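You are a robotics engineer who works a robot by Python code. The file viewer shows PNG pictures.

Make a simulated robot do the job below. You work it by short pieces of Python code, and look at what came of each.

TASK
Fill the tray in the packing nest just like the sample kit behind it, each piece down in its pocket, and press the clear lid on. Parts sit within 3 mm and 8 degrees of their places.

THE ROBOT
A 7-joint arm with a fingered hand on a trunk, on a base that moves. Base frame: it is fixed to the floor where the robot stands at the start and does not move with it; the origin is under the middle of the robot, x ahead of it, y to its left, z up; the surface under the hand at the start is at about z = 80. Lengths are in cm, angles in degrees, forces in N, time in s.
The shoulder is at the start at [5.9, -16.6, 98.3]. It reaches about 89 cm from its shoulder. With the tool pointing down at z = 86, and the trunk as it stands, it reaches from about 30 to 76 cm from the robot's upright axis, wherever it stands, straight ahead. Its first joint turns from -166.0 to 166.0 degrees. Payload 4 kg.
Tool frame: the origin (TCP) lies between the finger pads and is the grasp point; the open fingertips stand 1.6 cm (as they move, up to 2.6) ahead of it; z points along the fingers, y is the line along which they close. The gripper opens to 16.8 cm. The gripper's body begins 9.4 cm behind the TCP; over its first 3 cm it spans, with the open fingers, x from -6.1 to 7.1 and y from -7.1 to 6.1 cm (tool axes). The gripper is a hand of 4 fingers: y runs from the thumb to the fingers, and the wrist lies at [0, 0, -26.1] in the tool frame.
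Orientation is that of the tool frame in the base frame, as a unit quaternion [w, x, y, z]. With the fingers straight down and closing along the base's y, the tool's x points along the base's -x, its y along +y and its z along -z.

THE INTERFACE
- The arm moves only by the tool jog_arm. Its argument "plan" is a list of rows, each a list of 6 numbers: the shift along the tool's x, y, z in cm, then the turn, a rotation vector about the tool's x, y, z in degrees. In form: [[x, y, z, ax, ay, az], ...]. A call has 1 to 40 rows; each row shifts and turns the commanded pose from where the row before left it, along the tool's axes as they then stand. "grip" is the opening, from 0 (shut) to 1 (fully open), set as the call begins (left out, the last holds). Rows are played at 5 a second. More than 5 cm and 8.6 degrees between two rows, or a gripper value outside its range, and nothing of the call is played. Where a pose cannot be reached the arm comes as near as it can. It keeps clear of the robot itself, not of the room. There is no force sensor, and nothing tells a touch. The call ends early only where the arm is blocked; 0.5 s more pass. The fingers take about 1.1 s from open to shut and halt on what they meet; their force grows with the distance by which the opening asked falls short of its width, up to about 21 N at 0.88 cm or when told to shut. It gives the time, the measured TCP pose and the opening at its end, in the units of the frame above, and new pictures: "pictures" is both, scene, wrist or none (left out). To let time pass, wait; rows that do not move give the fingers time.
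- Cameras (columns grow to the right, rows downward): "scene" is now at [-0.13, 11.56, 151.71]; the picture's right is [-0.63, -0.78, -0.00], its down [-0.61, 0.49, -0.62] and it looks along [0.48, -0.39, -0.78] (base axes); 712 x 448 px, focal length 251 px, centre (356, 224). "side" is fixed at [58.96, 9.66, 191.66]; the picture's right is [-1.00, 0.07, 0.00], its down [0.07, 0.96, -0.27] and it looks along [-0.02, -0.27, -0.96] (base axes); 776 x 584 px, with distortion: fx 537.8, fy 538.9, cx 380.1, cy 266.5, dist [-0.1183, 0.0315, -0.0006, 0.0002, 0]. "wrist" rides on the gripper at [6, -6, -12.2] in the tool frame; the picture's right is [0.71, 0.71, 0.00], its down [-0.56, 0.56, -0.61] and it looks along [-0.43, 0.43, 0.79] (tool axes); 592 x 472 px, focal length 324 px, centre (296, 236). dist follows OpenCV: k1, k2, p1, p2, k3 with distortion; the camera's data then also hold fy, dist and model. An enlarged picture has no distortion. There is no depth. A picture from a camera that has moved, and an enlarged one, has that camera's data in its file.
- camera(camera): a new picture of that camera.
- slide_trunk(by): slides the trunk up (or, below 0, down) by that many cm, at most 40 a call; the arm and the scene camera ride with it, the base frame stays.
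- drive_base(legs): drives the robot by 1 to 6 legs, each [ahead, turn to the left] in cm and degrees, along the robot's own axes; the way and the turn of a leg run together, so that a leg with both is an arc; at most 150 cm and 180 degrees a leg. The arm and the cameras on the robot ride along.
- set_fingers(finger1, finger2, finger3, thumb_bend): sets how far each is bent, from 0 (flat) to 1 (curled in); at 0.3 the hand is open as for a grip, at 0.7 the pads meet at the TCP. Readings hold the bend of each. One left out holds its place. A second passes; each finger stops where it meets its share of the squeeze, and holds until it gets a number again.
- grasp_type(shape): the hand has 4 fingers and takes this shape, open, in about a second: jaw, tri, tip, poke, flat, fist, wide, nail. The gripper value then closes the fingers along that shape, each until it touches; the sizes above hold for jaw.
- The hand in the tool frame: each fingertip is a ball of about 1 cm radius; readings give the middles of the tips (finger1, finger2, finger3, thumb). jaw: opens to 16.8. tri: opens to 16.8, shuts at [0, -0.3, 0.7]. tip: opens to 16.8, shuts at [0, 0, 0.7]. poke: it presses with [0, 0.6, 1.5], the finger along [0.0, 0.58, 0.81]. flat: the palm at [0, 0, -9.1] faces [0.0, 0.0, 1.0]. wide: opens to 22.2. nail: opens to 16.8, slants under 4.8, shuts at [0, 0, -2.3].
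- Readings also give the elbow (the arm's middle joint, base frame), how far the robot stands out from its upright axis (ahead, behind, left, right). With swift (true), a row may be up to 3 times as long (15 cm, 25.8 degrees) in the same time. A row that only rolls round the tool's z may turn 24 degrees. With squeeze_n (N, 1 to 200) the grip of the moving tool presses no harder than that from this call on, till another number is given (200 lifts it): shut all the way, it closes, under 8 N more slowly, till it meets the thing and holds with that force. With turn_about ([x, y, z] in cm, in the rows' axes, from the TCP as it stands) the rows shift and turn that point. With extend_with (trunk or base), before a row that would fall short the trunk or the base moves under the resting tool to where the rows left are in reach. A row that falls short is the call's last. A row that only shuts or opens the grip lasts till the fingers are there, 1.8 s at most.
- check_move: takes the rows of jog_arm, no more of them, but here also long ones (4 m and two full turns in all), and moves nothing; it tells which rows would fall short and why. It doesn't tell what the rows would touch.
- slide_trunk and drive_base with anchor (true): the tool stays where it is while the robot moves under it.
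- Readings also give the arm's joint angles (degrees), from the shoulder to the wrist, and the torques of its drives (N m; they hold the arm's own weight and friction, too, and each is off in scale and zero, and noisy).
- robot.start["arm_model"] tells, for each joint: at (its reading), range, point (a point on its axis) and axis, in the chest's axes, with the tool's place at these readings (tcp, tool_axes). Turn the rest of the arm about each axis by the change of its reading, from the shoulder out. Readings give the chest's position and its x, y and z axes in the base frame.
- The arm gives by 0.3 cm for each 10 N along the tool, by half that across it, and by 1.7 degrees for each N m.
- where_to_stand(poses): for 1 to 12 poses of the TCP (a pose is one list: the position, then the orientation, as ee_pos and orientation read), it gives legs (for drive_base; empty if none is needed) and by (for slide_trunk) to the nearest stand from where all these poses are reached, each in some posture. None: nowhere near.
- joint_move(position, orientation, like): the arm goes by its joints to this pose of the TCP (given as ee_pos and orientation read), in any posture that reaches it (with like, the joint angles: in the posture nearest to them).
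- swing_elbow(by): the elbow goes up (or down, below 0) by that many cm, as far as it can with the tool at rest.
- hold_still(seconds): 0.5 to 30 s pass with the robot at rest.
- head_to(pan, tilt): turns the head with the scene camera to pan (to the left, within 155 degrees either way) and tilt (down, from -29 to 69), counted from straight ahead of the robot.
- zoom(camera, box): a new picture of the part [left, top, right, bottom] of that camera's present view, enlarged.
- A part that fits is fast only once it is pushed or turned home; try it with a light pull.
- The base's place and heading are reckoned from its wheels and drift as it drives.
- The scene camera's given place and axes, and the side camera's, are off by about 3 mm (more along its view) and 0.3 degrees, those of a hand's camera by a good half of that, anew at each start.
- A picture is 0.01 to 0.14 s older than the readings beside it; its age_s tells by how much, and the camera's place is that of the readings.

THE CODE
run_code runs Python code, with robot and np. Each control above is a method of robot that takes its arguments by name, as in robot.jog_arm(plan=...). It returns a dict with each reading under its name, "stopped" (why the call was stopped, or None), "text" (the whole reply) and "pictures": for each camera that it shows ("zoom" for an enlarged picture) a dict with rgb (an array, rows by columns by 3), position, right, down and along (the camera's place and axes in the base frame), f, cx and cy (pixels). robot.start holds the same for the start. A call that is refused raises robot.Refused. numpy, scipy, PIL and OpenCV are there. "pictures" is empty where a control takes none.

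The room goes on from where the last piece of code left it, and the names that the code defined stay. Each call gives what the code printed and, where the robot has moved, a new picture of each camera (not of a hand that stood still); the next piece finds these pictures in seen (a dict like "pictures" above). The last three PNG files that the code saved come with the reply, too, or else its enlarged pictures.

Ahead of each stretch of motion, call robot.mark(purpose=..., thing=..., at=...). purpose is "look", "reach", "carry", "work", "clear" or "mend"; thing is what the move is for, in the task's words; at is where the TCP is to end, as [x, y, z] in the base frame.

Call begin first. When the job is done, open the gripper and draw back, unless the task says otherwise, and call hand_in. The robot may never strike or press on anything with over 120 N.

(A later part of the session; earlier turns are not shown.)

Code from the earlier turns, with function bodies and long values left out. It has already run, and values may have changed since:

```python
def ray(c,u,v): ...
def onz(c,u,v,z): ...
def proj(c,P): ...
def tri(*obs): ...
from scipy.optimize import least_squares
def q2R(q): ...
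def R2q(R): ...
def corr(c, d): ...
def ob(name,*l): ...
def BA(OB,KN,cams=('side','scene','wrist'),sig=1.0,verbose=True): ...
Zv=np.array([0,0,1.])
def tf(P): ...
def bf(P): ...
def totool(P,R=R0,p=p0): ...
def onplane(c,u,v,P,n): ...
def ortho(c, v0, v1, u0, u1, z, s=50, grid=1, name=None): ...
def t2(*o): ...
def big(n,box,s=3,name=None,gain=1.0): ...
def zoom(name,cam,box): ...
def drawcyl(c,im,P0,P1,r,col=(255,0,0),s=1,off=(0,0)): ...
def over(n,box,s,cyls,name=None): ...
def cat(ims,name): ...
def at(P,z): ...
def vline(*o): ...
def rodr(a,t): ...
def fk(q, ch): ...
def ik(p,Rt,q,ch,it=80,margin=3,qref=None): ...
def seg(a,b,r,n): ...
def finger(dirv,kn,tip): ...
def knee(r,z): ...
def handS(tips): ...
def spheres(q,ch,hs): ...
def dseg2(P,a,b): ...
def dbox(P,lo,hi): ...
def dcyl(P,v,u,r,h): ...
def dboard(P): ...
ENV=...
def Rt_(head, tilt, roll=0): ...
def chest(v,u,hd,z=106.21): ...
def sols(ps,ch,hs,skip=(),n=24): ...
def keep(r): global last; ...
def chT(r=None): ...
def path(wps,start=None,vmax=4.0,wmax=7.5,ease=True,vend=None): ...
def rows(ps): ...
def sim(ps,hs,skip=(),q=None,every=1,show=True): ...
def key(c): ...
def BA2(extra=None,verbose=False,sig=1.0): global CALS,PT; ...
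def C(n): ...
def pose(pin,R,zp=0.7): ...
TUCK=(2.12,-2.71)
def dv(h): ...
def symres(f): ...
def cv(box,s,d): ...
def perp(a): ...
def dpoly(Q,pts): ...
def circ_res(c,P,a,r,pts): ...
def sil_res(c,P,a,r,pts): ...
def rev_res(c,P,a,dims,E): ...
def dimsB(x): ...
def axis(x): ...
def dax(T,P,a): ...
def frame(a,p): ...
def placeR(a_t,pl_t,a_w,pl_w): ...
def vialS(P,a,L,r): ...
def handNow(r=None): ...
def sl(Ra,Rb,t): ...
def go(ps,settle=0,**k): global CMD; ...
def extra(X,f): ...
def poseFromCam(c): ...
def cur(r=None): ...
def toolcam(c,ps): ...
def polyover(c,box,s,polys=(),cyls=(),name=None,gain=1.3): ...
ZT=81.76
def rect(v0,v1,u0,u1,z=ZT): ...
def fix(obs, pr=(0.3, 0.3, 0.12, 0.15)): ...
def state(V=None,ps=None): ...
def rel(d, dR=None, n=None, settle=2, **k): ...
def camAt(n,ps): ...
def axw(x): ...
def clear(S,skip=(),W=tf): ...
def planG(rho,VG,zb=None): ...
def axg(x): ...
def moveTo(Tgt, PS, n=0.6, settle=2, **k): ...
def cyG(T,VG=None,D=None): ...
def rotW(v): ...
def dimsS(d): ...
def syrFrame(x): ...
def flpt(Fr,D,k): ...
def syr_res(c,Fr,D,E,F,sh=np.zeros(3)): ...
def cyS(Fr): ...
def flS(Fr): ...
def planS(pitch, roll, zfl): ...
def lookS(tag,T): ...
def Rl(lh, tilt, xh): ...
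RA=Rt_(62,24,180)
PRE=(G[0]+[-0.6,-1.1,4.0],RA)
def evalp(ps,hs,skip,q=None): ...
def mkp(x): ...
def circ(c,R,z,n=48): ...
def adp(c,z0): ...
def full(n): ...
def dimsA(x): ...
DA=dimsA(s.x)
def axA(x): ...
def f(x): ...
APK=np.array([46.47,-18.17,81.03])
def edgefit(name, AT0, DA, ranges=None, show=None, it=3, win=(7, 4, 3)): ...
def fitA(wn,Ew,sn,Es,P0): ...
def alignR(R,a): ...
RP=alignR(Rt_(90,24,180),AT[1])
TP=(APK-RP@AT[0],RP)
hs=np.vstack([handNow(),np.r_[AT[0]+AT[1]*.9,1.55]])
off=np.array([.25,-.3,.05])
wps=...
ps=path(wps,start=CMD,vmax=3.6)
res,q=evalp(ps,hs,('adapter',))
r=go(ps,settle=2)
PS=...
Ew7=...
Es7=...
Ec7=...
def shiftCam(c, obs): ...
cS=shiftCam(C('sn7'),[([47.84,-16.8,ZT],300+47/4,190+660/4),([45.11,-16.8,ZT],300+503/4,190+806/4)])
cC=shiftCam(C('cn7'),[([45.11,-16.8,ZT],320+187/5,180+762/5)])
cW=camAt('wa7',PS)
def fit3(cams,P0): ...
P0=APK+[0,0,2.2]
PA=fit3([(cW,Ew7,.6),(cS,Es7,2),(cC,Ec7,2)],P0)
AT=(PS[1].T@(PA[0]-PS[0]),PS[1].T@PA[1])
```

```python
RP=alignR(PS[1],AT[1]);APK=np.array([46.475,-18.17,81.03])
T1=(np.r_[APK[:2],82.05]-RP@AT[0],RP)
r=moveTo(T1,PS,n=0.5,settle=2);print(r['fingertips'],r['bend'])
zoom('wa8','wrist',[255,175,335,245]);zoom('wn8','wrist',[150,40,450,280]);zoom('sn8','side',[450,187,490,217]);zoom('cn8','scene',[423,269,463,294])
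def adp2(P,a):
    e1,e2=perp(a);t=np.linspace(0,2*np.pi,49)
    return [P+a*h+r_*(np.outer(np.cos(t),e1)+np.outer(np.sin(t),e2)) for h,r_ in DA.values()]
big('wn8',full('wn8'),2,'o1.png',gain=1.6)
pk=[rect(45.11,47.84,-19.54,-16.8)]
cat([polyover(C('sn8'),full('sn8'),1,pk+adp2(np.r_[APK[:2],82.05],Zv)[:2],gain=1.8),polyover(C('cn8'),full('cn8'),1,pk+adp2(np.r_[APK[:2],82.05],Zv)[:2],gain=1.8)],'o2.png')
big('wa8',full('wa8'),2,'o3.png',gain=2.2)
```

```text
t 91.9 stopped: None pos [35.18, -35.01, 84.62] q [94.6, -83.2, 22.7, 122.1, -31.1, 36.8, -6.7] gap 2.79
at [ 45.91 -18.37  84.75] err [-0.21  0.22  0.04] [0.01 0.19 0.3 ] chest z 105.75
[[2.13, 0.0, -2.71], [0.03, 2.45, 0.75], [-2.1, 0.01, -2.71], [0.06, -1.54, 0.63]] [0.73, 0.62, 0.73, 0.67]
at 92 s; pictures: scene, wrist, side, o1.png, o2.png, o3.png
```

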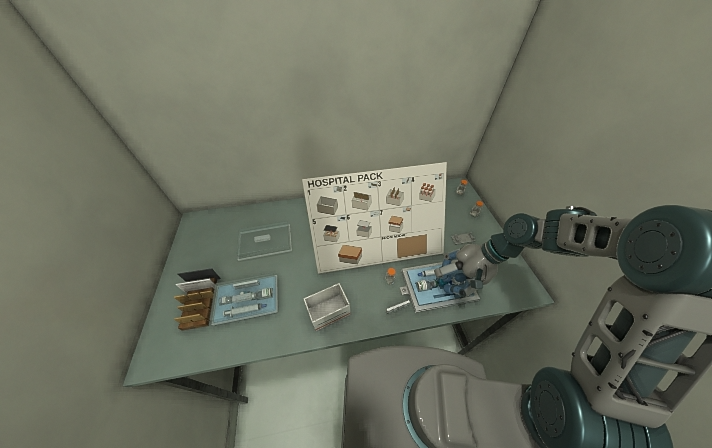

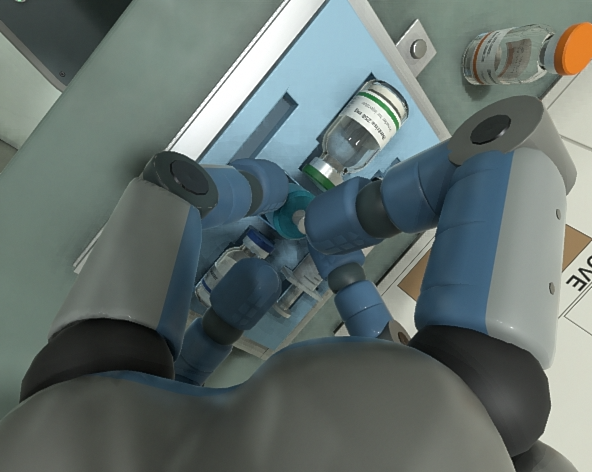

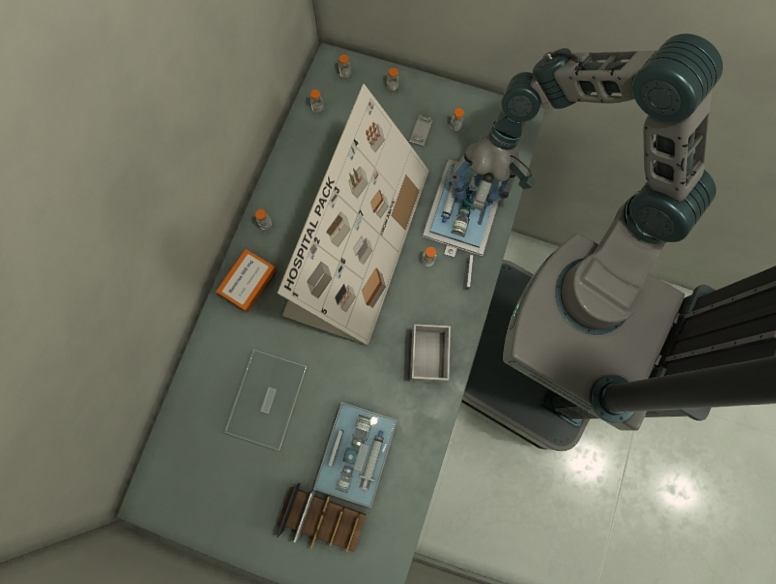

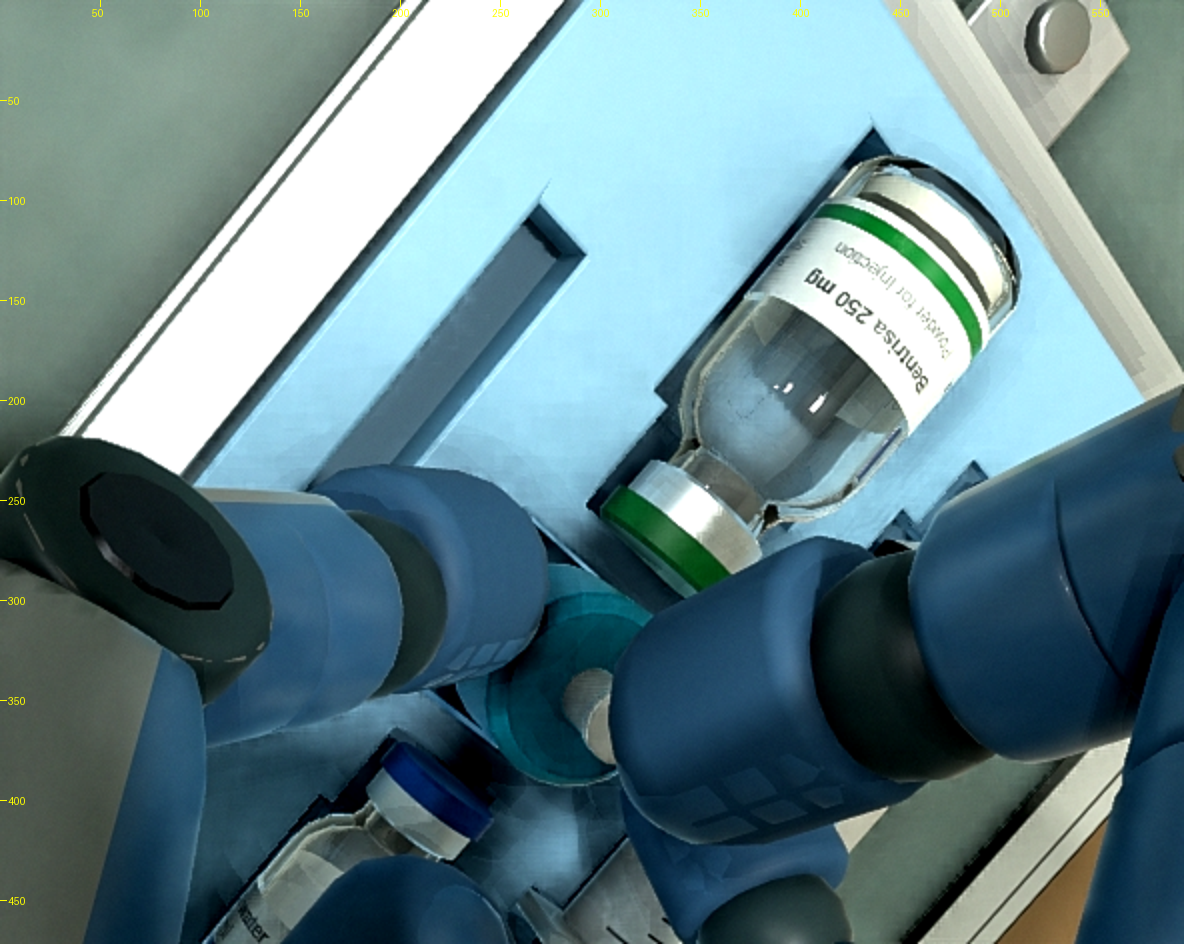

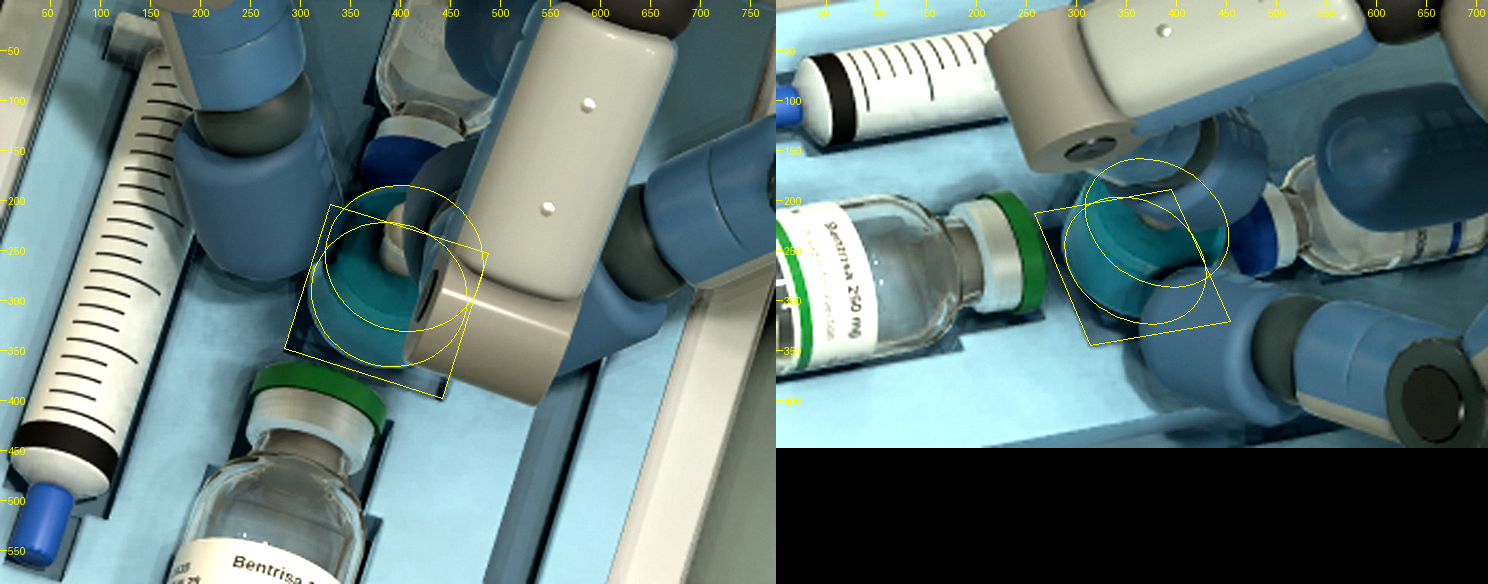

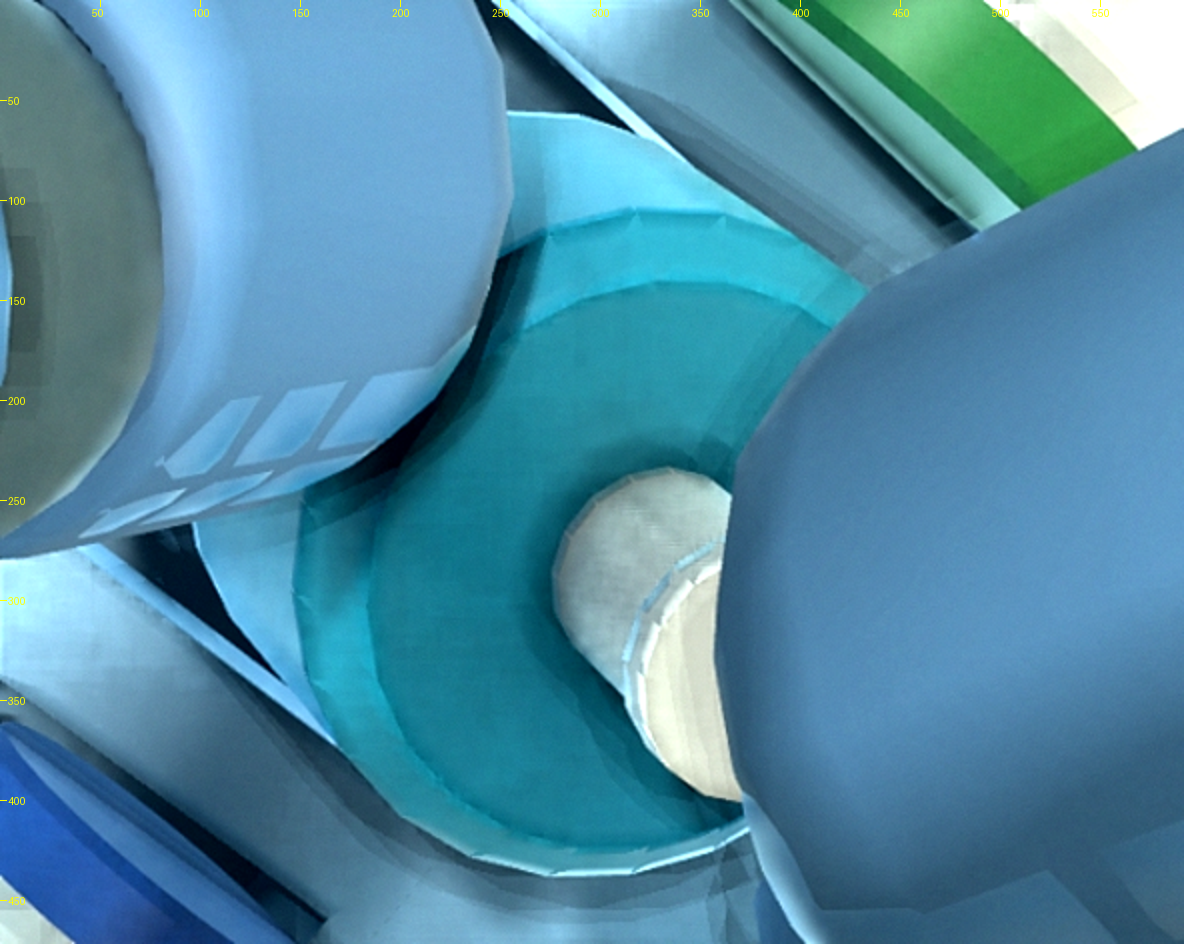

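```python
PS=fix([('wn8','pl2',270,101.5),('wn8','pl1',293,127),('wn8','pg2',437,63),('wn8','pg4',293.5,252.5),('wn8','pn2',197,365.5),('wa8','pn1',164,460.5)])
print(PS[0],PS[0]-CMD[0]);print('adapter bottom',PS[0]+PS[1]@AT[0],np.degrees(PS[1]@AT[1])[:2])
P=PS[0]+PS[1]@AT[0];a=PS[1]@AT[1]
cat([polyover(C('sn8'),[230,150,520,420],3,pk+adp2(P,a)[:2],gain=2.2),polyover(C('cn8'),[230,130,480,380],3,pk+adp2(P,a)[:2],gain=2.2)],'o2.png')
polyover(camAt('wa8',PS),full('wa8'),2,pk+adp2(P,a)[:2],name='o1.png',gain=2)
```

```text
fix [ 0.1  -0.06 -0.16  0.06  0.02 -0.24] res [-0.   0.1  0.5  0.3  0.4  0.6  0.5 -0.4  1.5 -1.7 -0.9  0.3]
[ 46.01 -18.44  84.59] [-0.11  0.16 -0.11]
adapter bottom [ 46.58 -18.11  82.09] [-0.05 -0.45]
at 92 s; pictures: o2.png, o1.png
```

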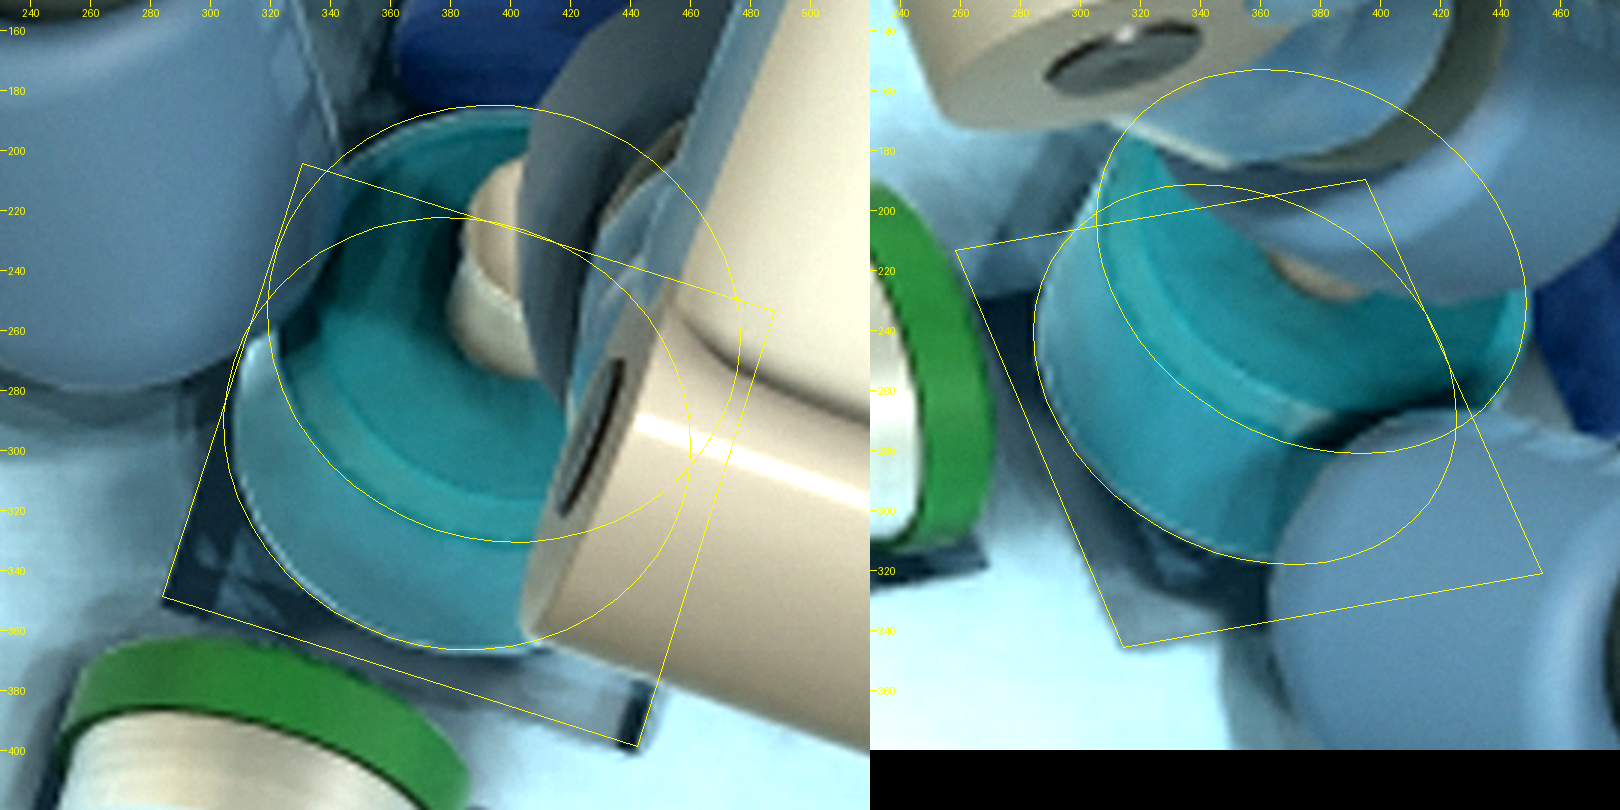

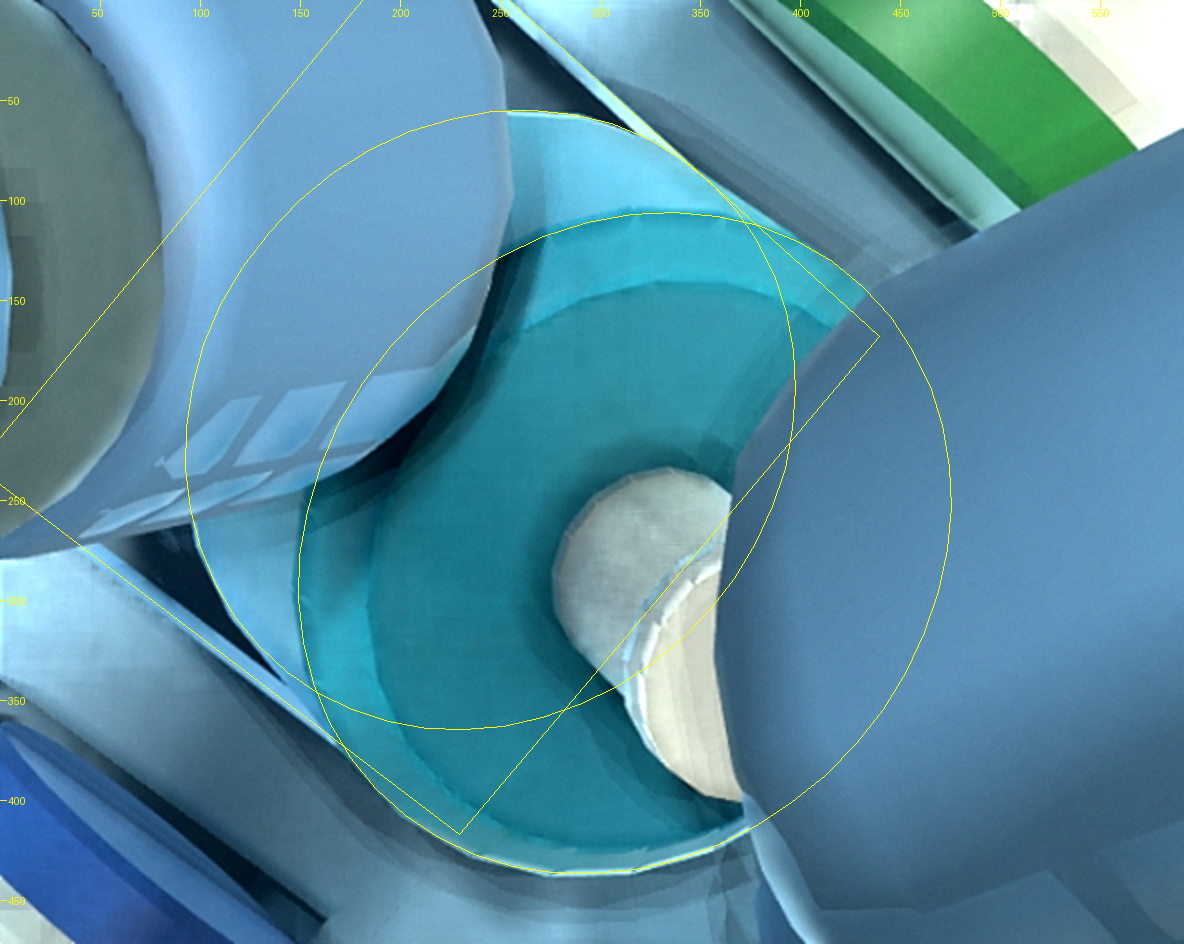

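```python
p,R=CMD
ps=[CMD,(p+[-0.09,-0.05,-0.12],R),(p+[-0.10,-0.055,-0.25],R),(p+[-0.10,-0.055,-0.48],R),(p+[-0.10,-0.055,-0.7],R),(p+[-0.10,-0.055,-0.85],R)]
r=go(ps,settle=1);print(r['fingertips'],r['bend'])
zoom('wa9','wrist',[255,175,335,245]);zoom('wn9','wrist',[150,40,450,280]);zoom('sn9','side',[450,187,490,217]);zoom('cn9','scene',[423,269,463,294])
big('wn9',full('wn9'),2,'o1.png',gain=1.6)
P=np.r_[APK[:2],81.24]
cat([polyover(C('sn9'),[230,150,520,420],3,pk+adp2(P,Zv)[1:2],gain=2.2),polyover(C('cn9'),[230,130,480,380],3,pk+adp2(P,Zv)[1:2],gain=2.2)],'o2.png')
big('wa9',full('wa9'),2,'o3.png',gain=2.2)
```

```text
t 93.3 stopped: None pos [34.86, -34.97, 83.83] q [94.7, -83.3, 23.7, 122.7, -30.5, 35.5, -7.7] gap 2.77
at [ 45.72 -18.46  83.8 ] err [-0.31  0.2  -0.05] [0.03 0.15 0.3 ] chest z 105.76
[[2.13, 0.0, -2.71], [0.03, 2.45, 0.75], [-2.1, 0.01, -2.71], [0.06, -1.54, 0.63]] [0.73, 0.62, 0.73, 0.67]
at 93 s; pictures: scene, wrist, side, o1.png, o2.png, o3.png
```

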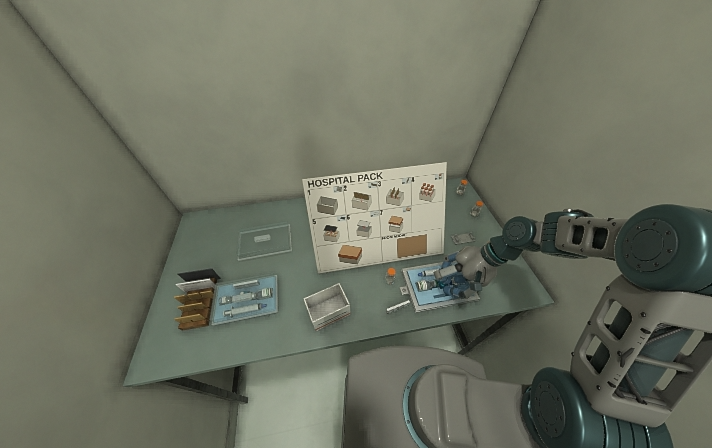

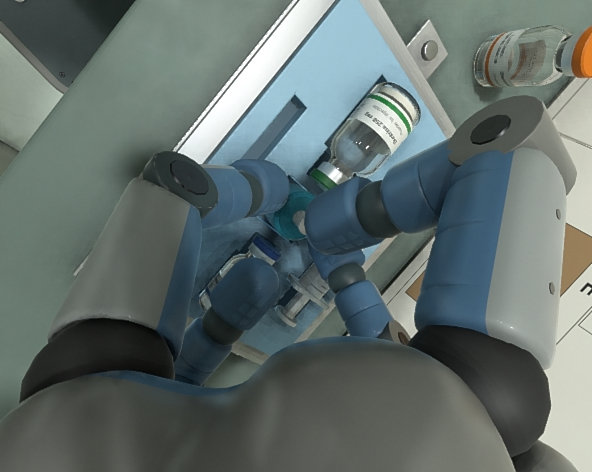

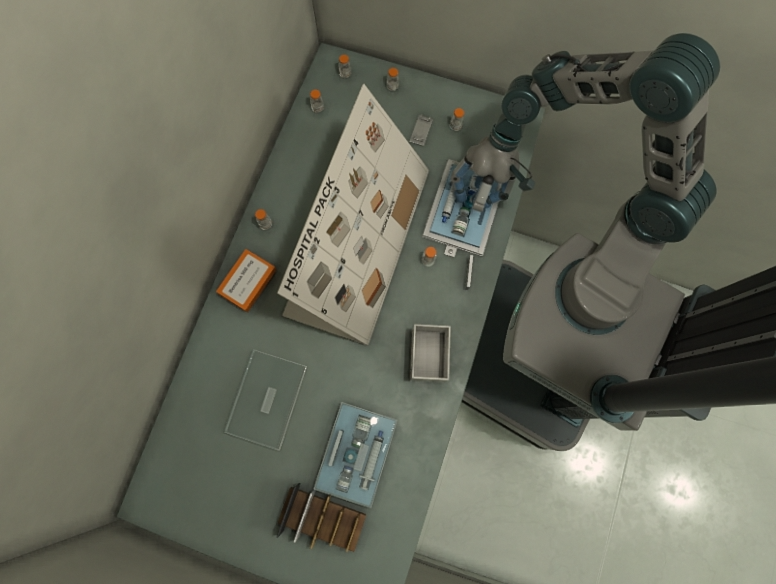

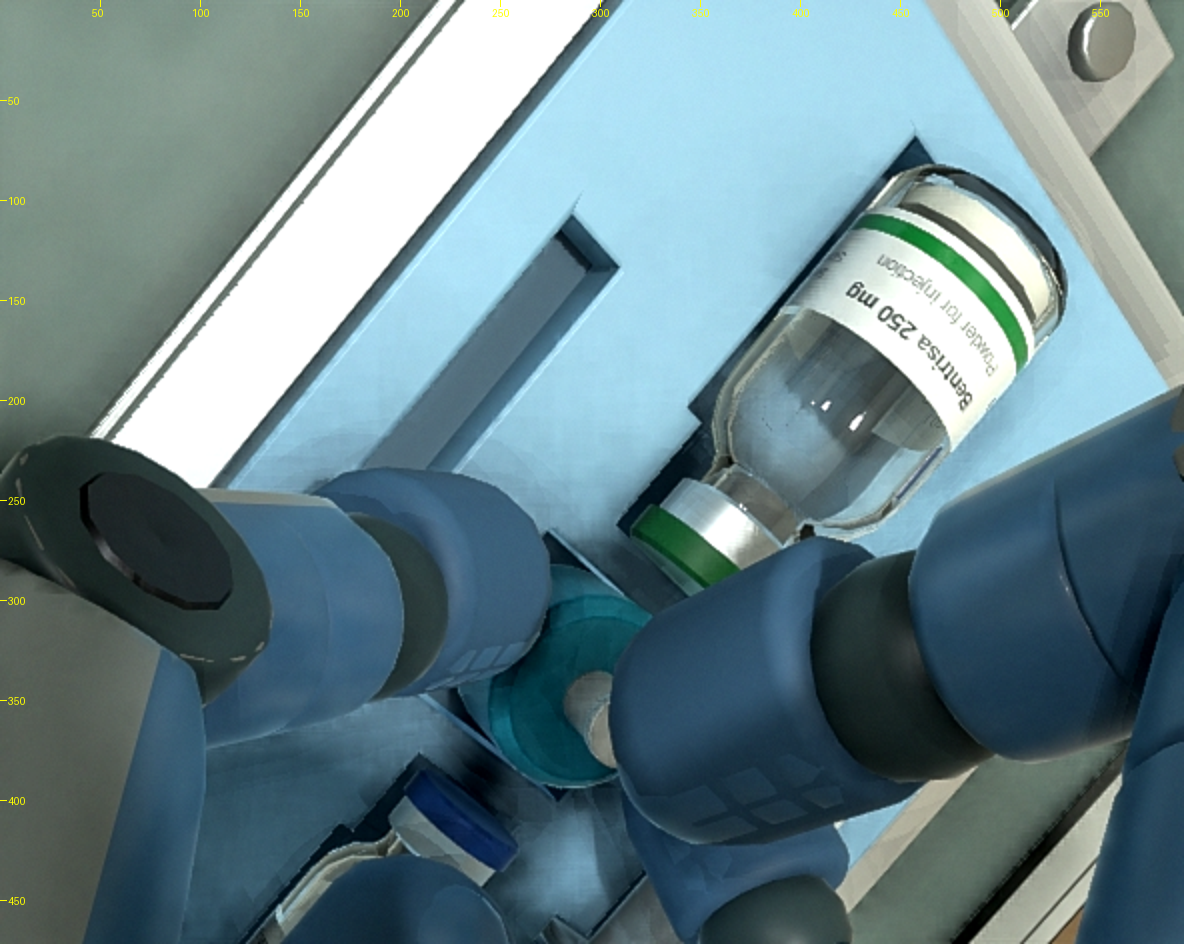

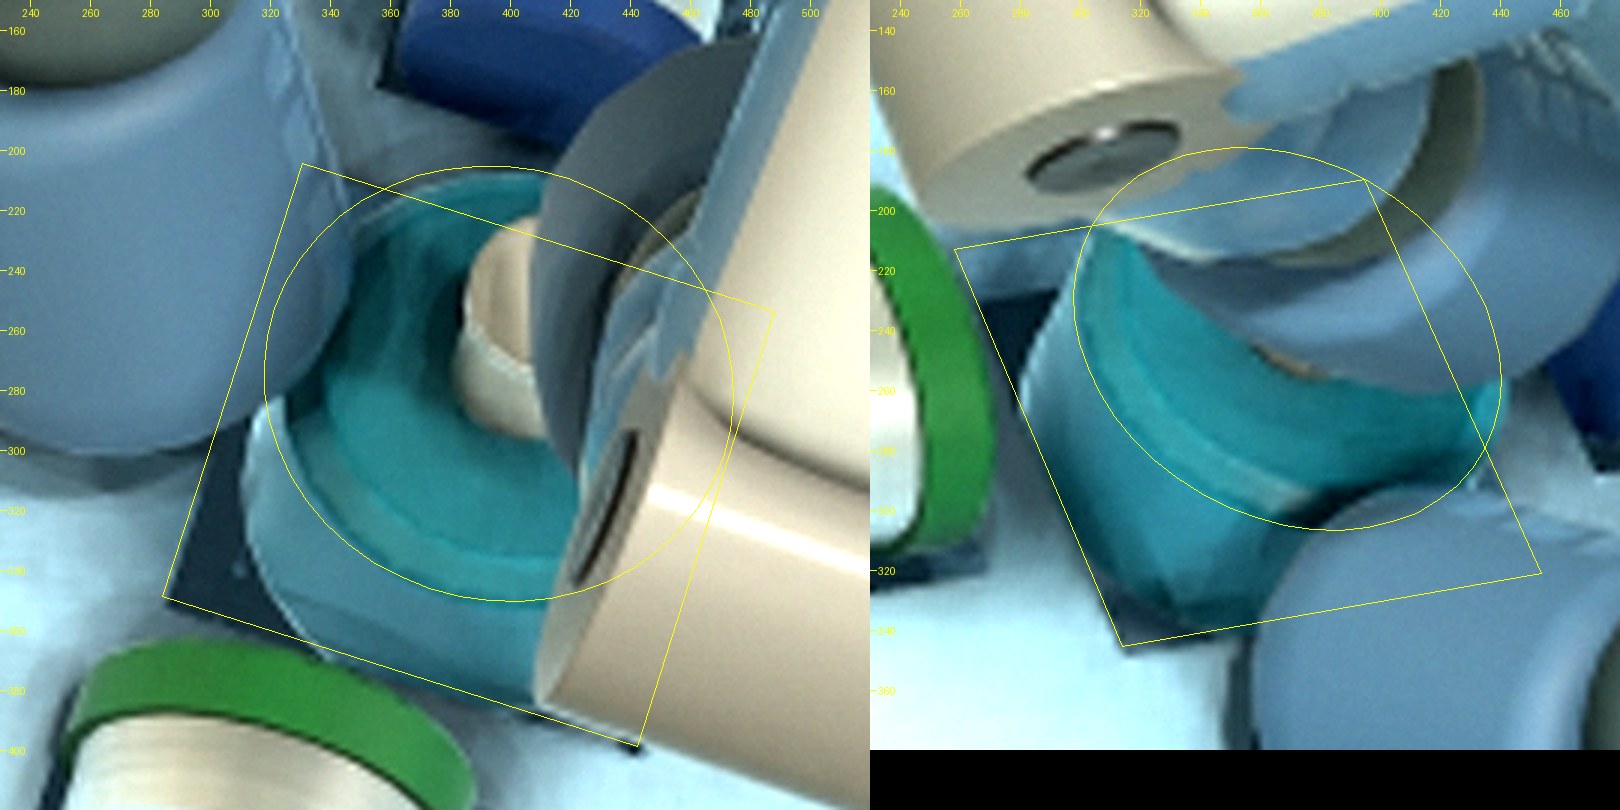

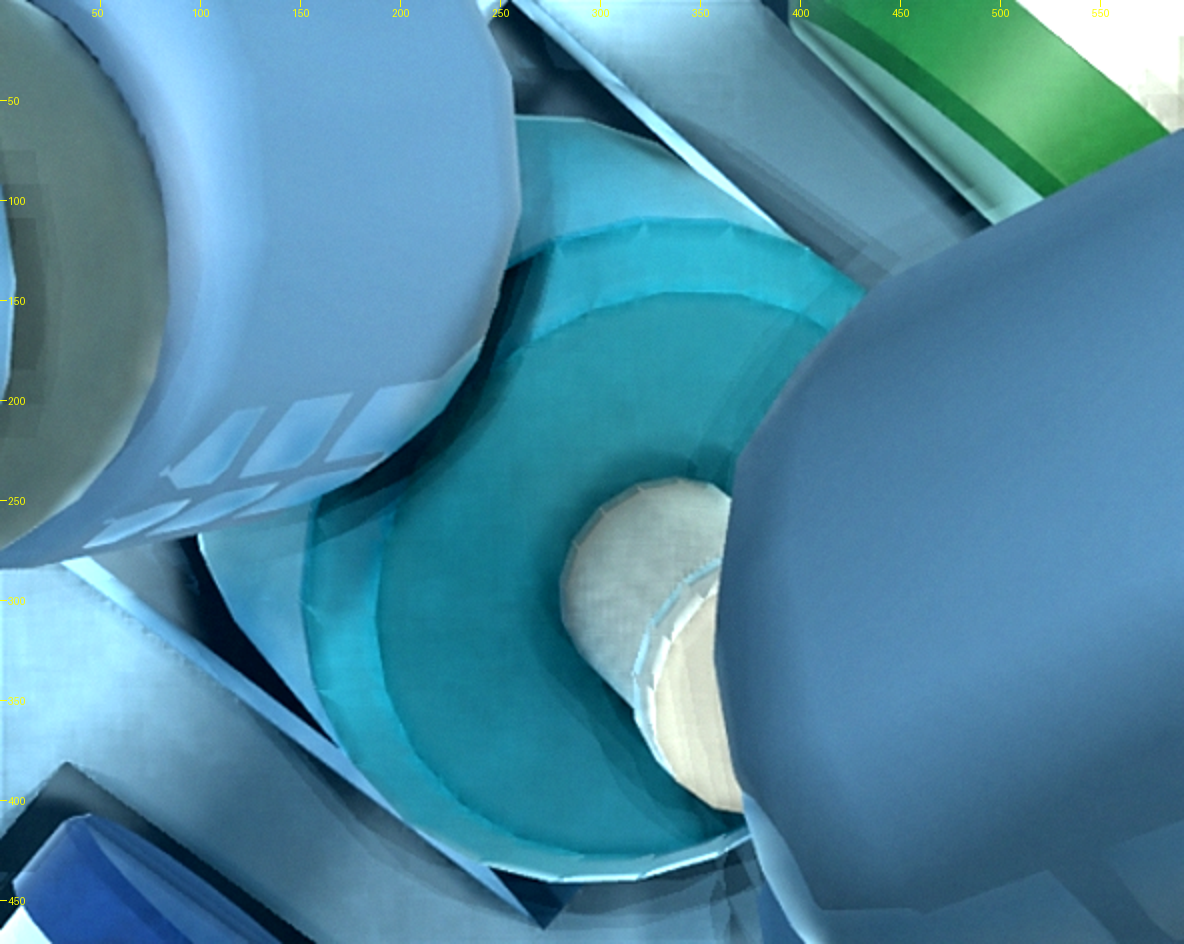

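```python
robot.mark(purpose='clear',thing='adapter',at=[float(v) for v in bf(CMD[0]+[0,0,3])])
r=keep(robot.set_fingers(finger2=0.605,thumb_bend=0.625));print(r['fingertips'],r['bend'])
zoom('wa10','wrist',[255,175,335,245]);zoom('sn10','side',[450,187,490,217]);zoom('cn10','scene',[423,269,463,294])
P=APK
cat([polyover(C('sn10'),[230,150,520,420],3,pk+adp2(P,Zv)[1:2],gain=2.2),polyover(C('cn10'),[230,130,480,380],3,pk+adp2(P,Zv)[1:2],gain=2.2)],'o2.png')
big('wa10',full('wa10'),1,'o3.png',gain=2.2)
```

```text
t 94.6 stopped: None pos [34.96, -34.79, 83.75] q [94.7, -83.4, 23.7, 122.7, -30.5, 35.4, -7.7] gap 3.34
[[2.13, 0.0, -2.71], [-0.02, 3.11, 0.8], [-2.1, 0.01, -2.71], [-0.01, -2.68, 0.67]] [0.73, 0.59, 0.73, 0.62]
at 95 s; pictures: scene, wrist, side, o2.png, o3.png
```

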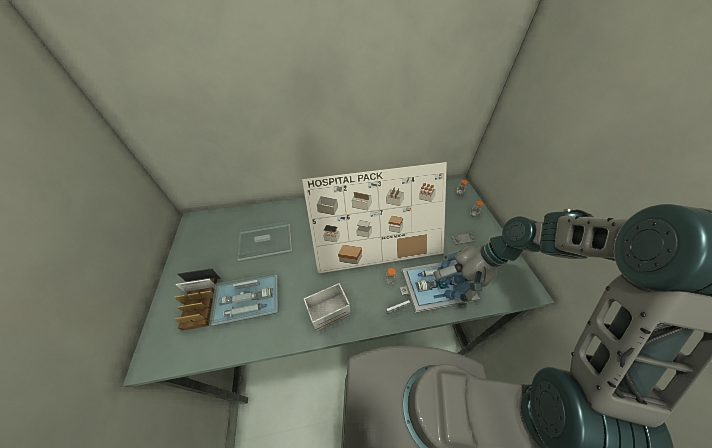

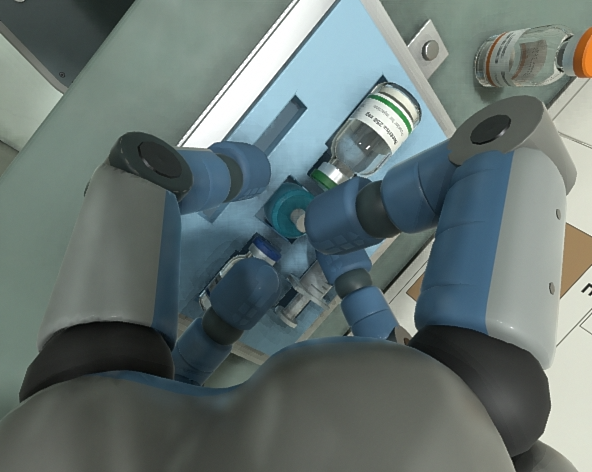

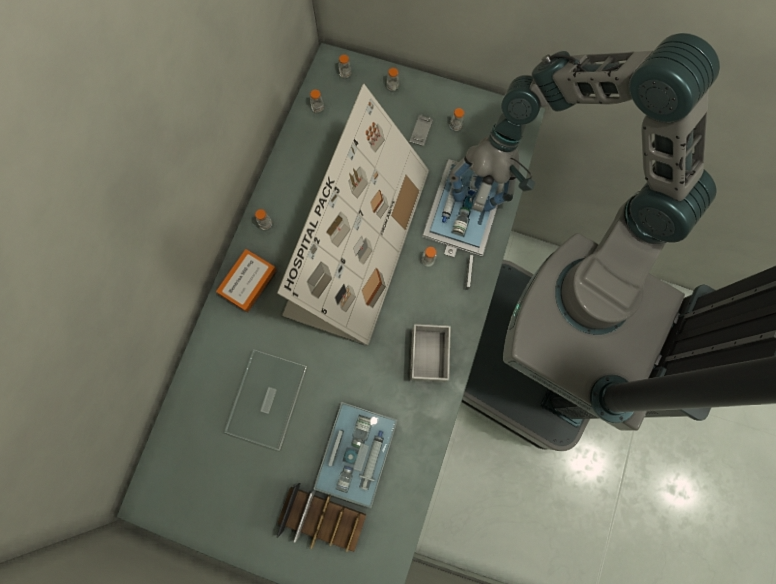

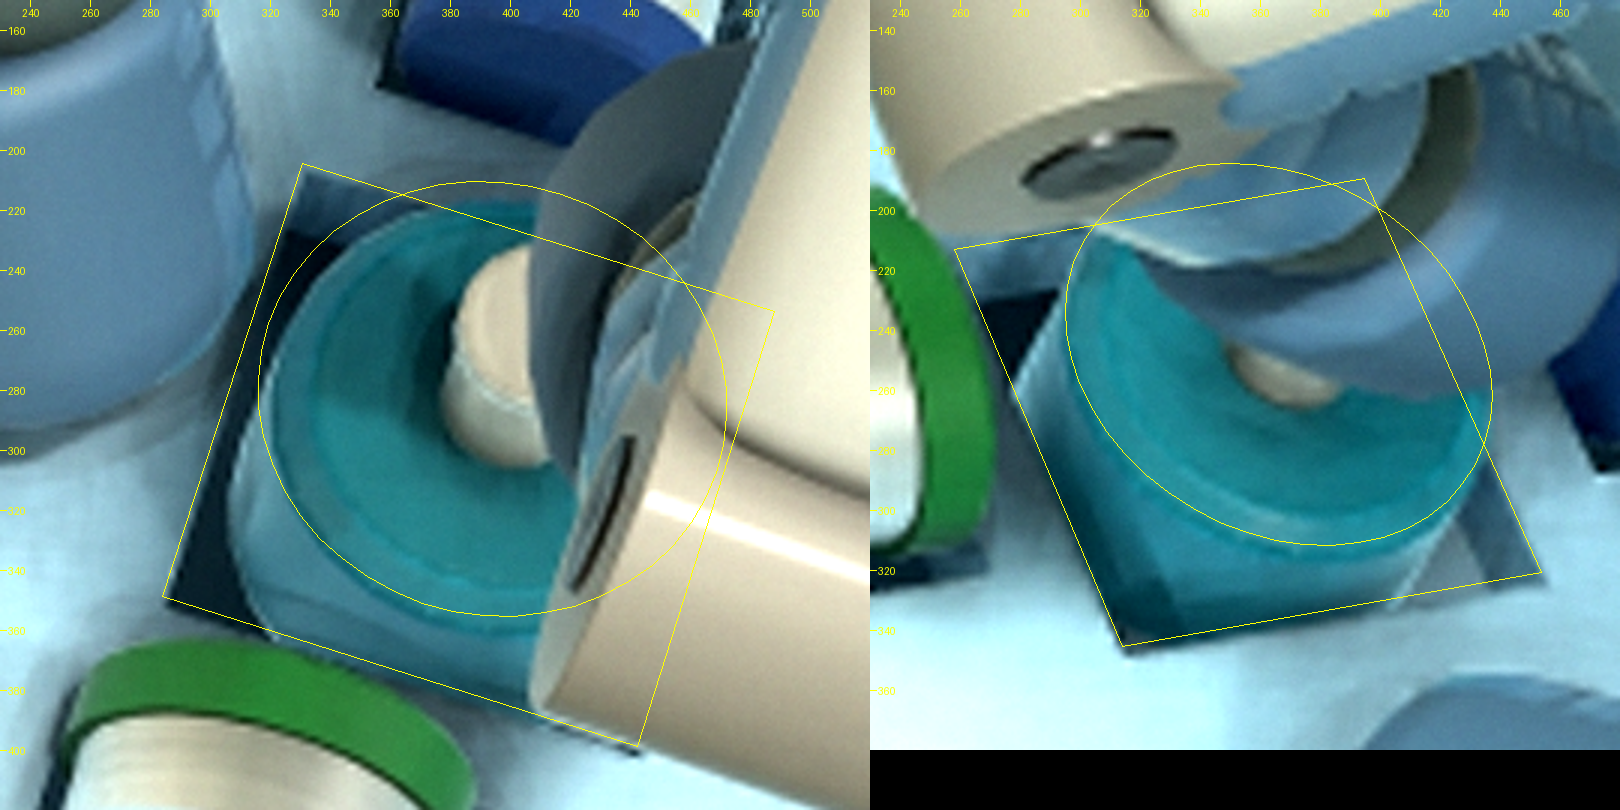

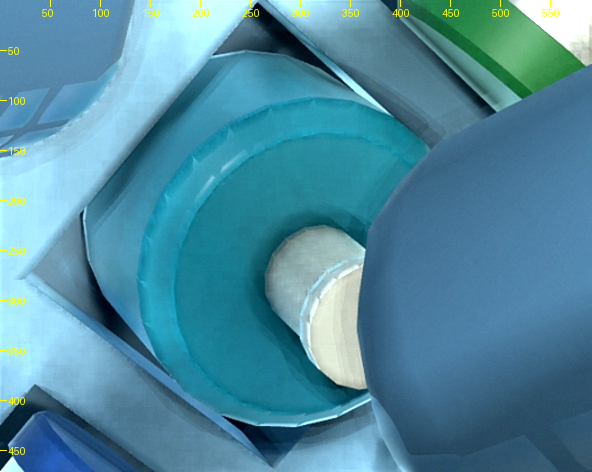

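```python
zoom('sl1','side',[444,248,496,292]);zoom('cl1','scene',[376,291,420,319])
big('sl1',full('sl1'),2,'o1.png',gain=1.3);big('cl1',full('cl1'),2,'o2.png',gain=1.3)
def dcyl(c,R,z0,z1): return lambda P:np.hypot(np.maximum(0,np.hypot(P[:,0]-c[0],P[:,1]-c[1])-R),np.maximum(0,np.maximum(z0-P[:,2],P[:,2]-z1)))
ENV.pop('adapter',None);ENV['adIn']=dcyl((46.45,-18.16),1.29,81,82.6);ENV['nubIn']=dcyl((46.45,-18.16),.48,82,83.75)
LC=np.array([42.165,-2.89,82.7]);LD=dv(100.8)
hs=handS([TUCK,(2.2,0.7),TUCK,(2.2,0.7)]);hs2=handS([TUCK,(1.15,0.9),TUCK,(1.15,0.7)])
for tu,tv in [(0,0),(10,0),(15,0),(24,0),(0,-5),(10,5),(15,5),(15,-5),(-10,0)]:
    Rp=rotW([tu,0,0])@rotW([0,-tv,0])@Rt_(90,0,180)
    Rg=rotW([0,0,10.8])@Rp
    Gl=pose(LC+LD*1.0-[0,0,.45],Rg,0.8);Tl=pose([43.18,-16.52,83.25],Rp,.8)
    q,ok=ik(*Gl,last['joint angles'],chT(),margin=1);a,h=spheres(q,chT(),hs)
    q2,ok2=ik(*Tl,q,chT(),margin=1);a2,h2=spheres(q2,chT(),hs2)
    print(tu,tv,Rp[:,2].round(2),ok,q.round(),clear(h,('leaf',),W=lambda x:x+[-.3,.06,.1])[:2],ok2,q2.round(),clear(h2,('leaf',),W=lambda x:x+[-.3,.06,.1])[:4])
```

```text
Traceback (most recent call last):
  File "code108", line 13, in <module>
    print(tu,tv,Rp[:,2].round(2),ok,q.round(),clear(h,('leaf',),W=lambda x:x+[-.3,.06,.1])[:2],ok2,q2.round(),clear(h2,('leaf',),W=lambda x:x+[-.3,.06,.1])[:4])
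                                              ~~~~~^^^^^^^^^^^^^^^^^^^^^^^^^^^^^^^^^^^^^^^
  File "code50", line 6, in clear
    o.append((round(float((f(P)-S[:,3]).min()),2),n))
                           ~^^^
  File "code20", line 18, in <lambda>
    ENV[n]=(lambda v,u,r,h:lambda P:dcyl(P,v,u,r,h))(v,u,r,h)
                                    ~~~~^^^^^^^^^^^
TypeError: dcyl() takes 4 positional arguments but 5 were given
at 95 s; pictures: o1.png, o2.png
```

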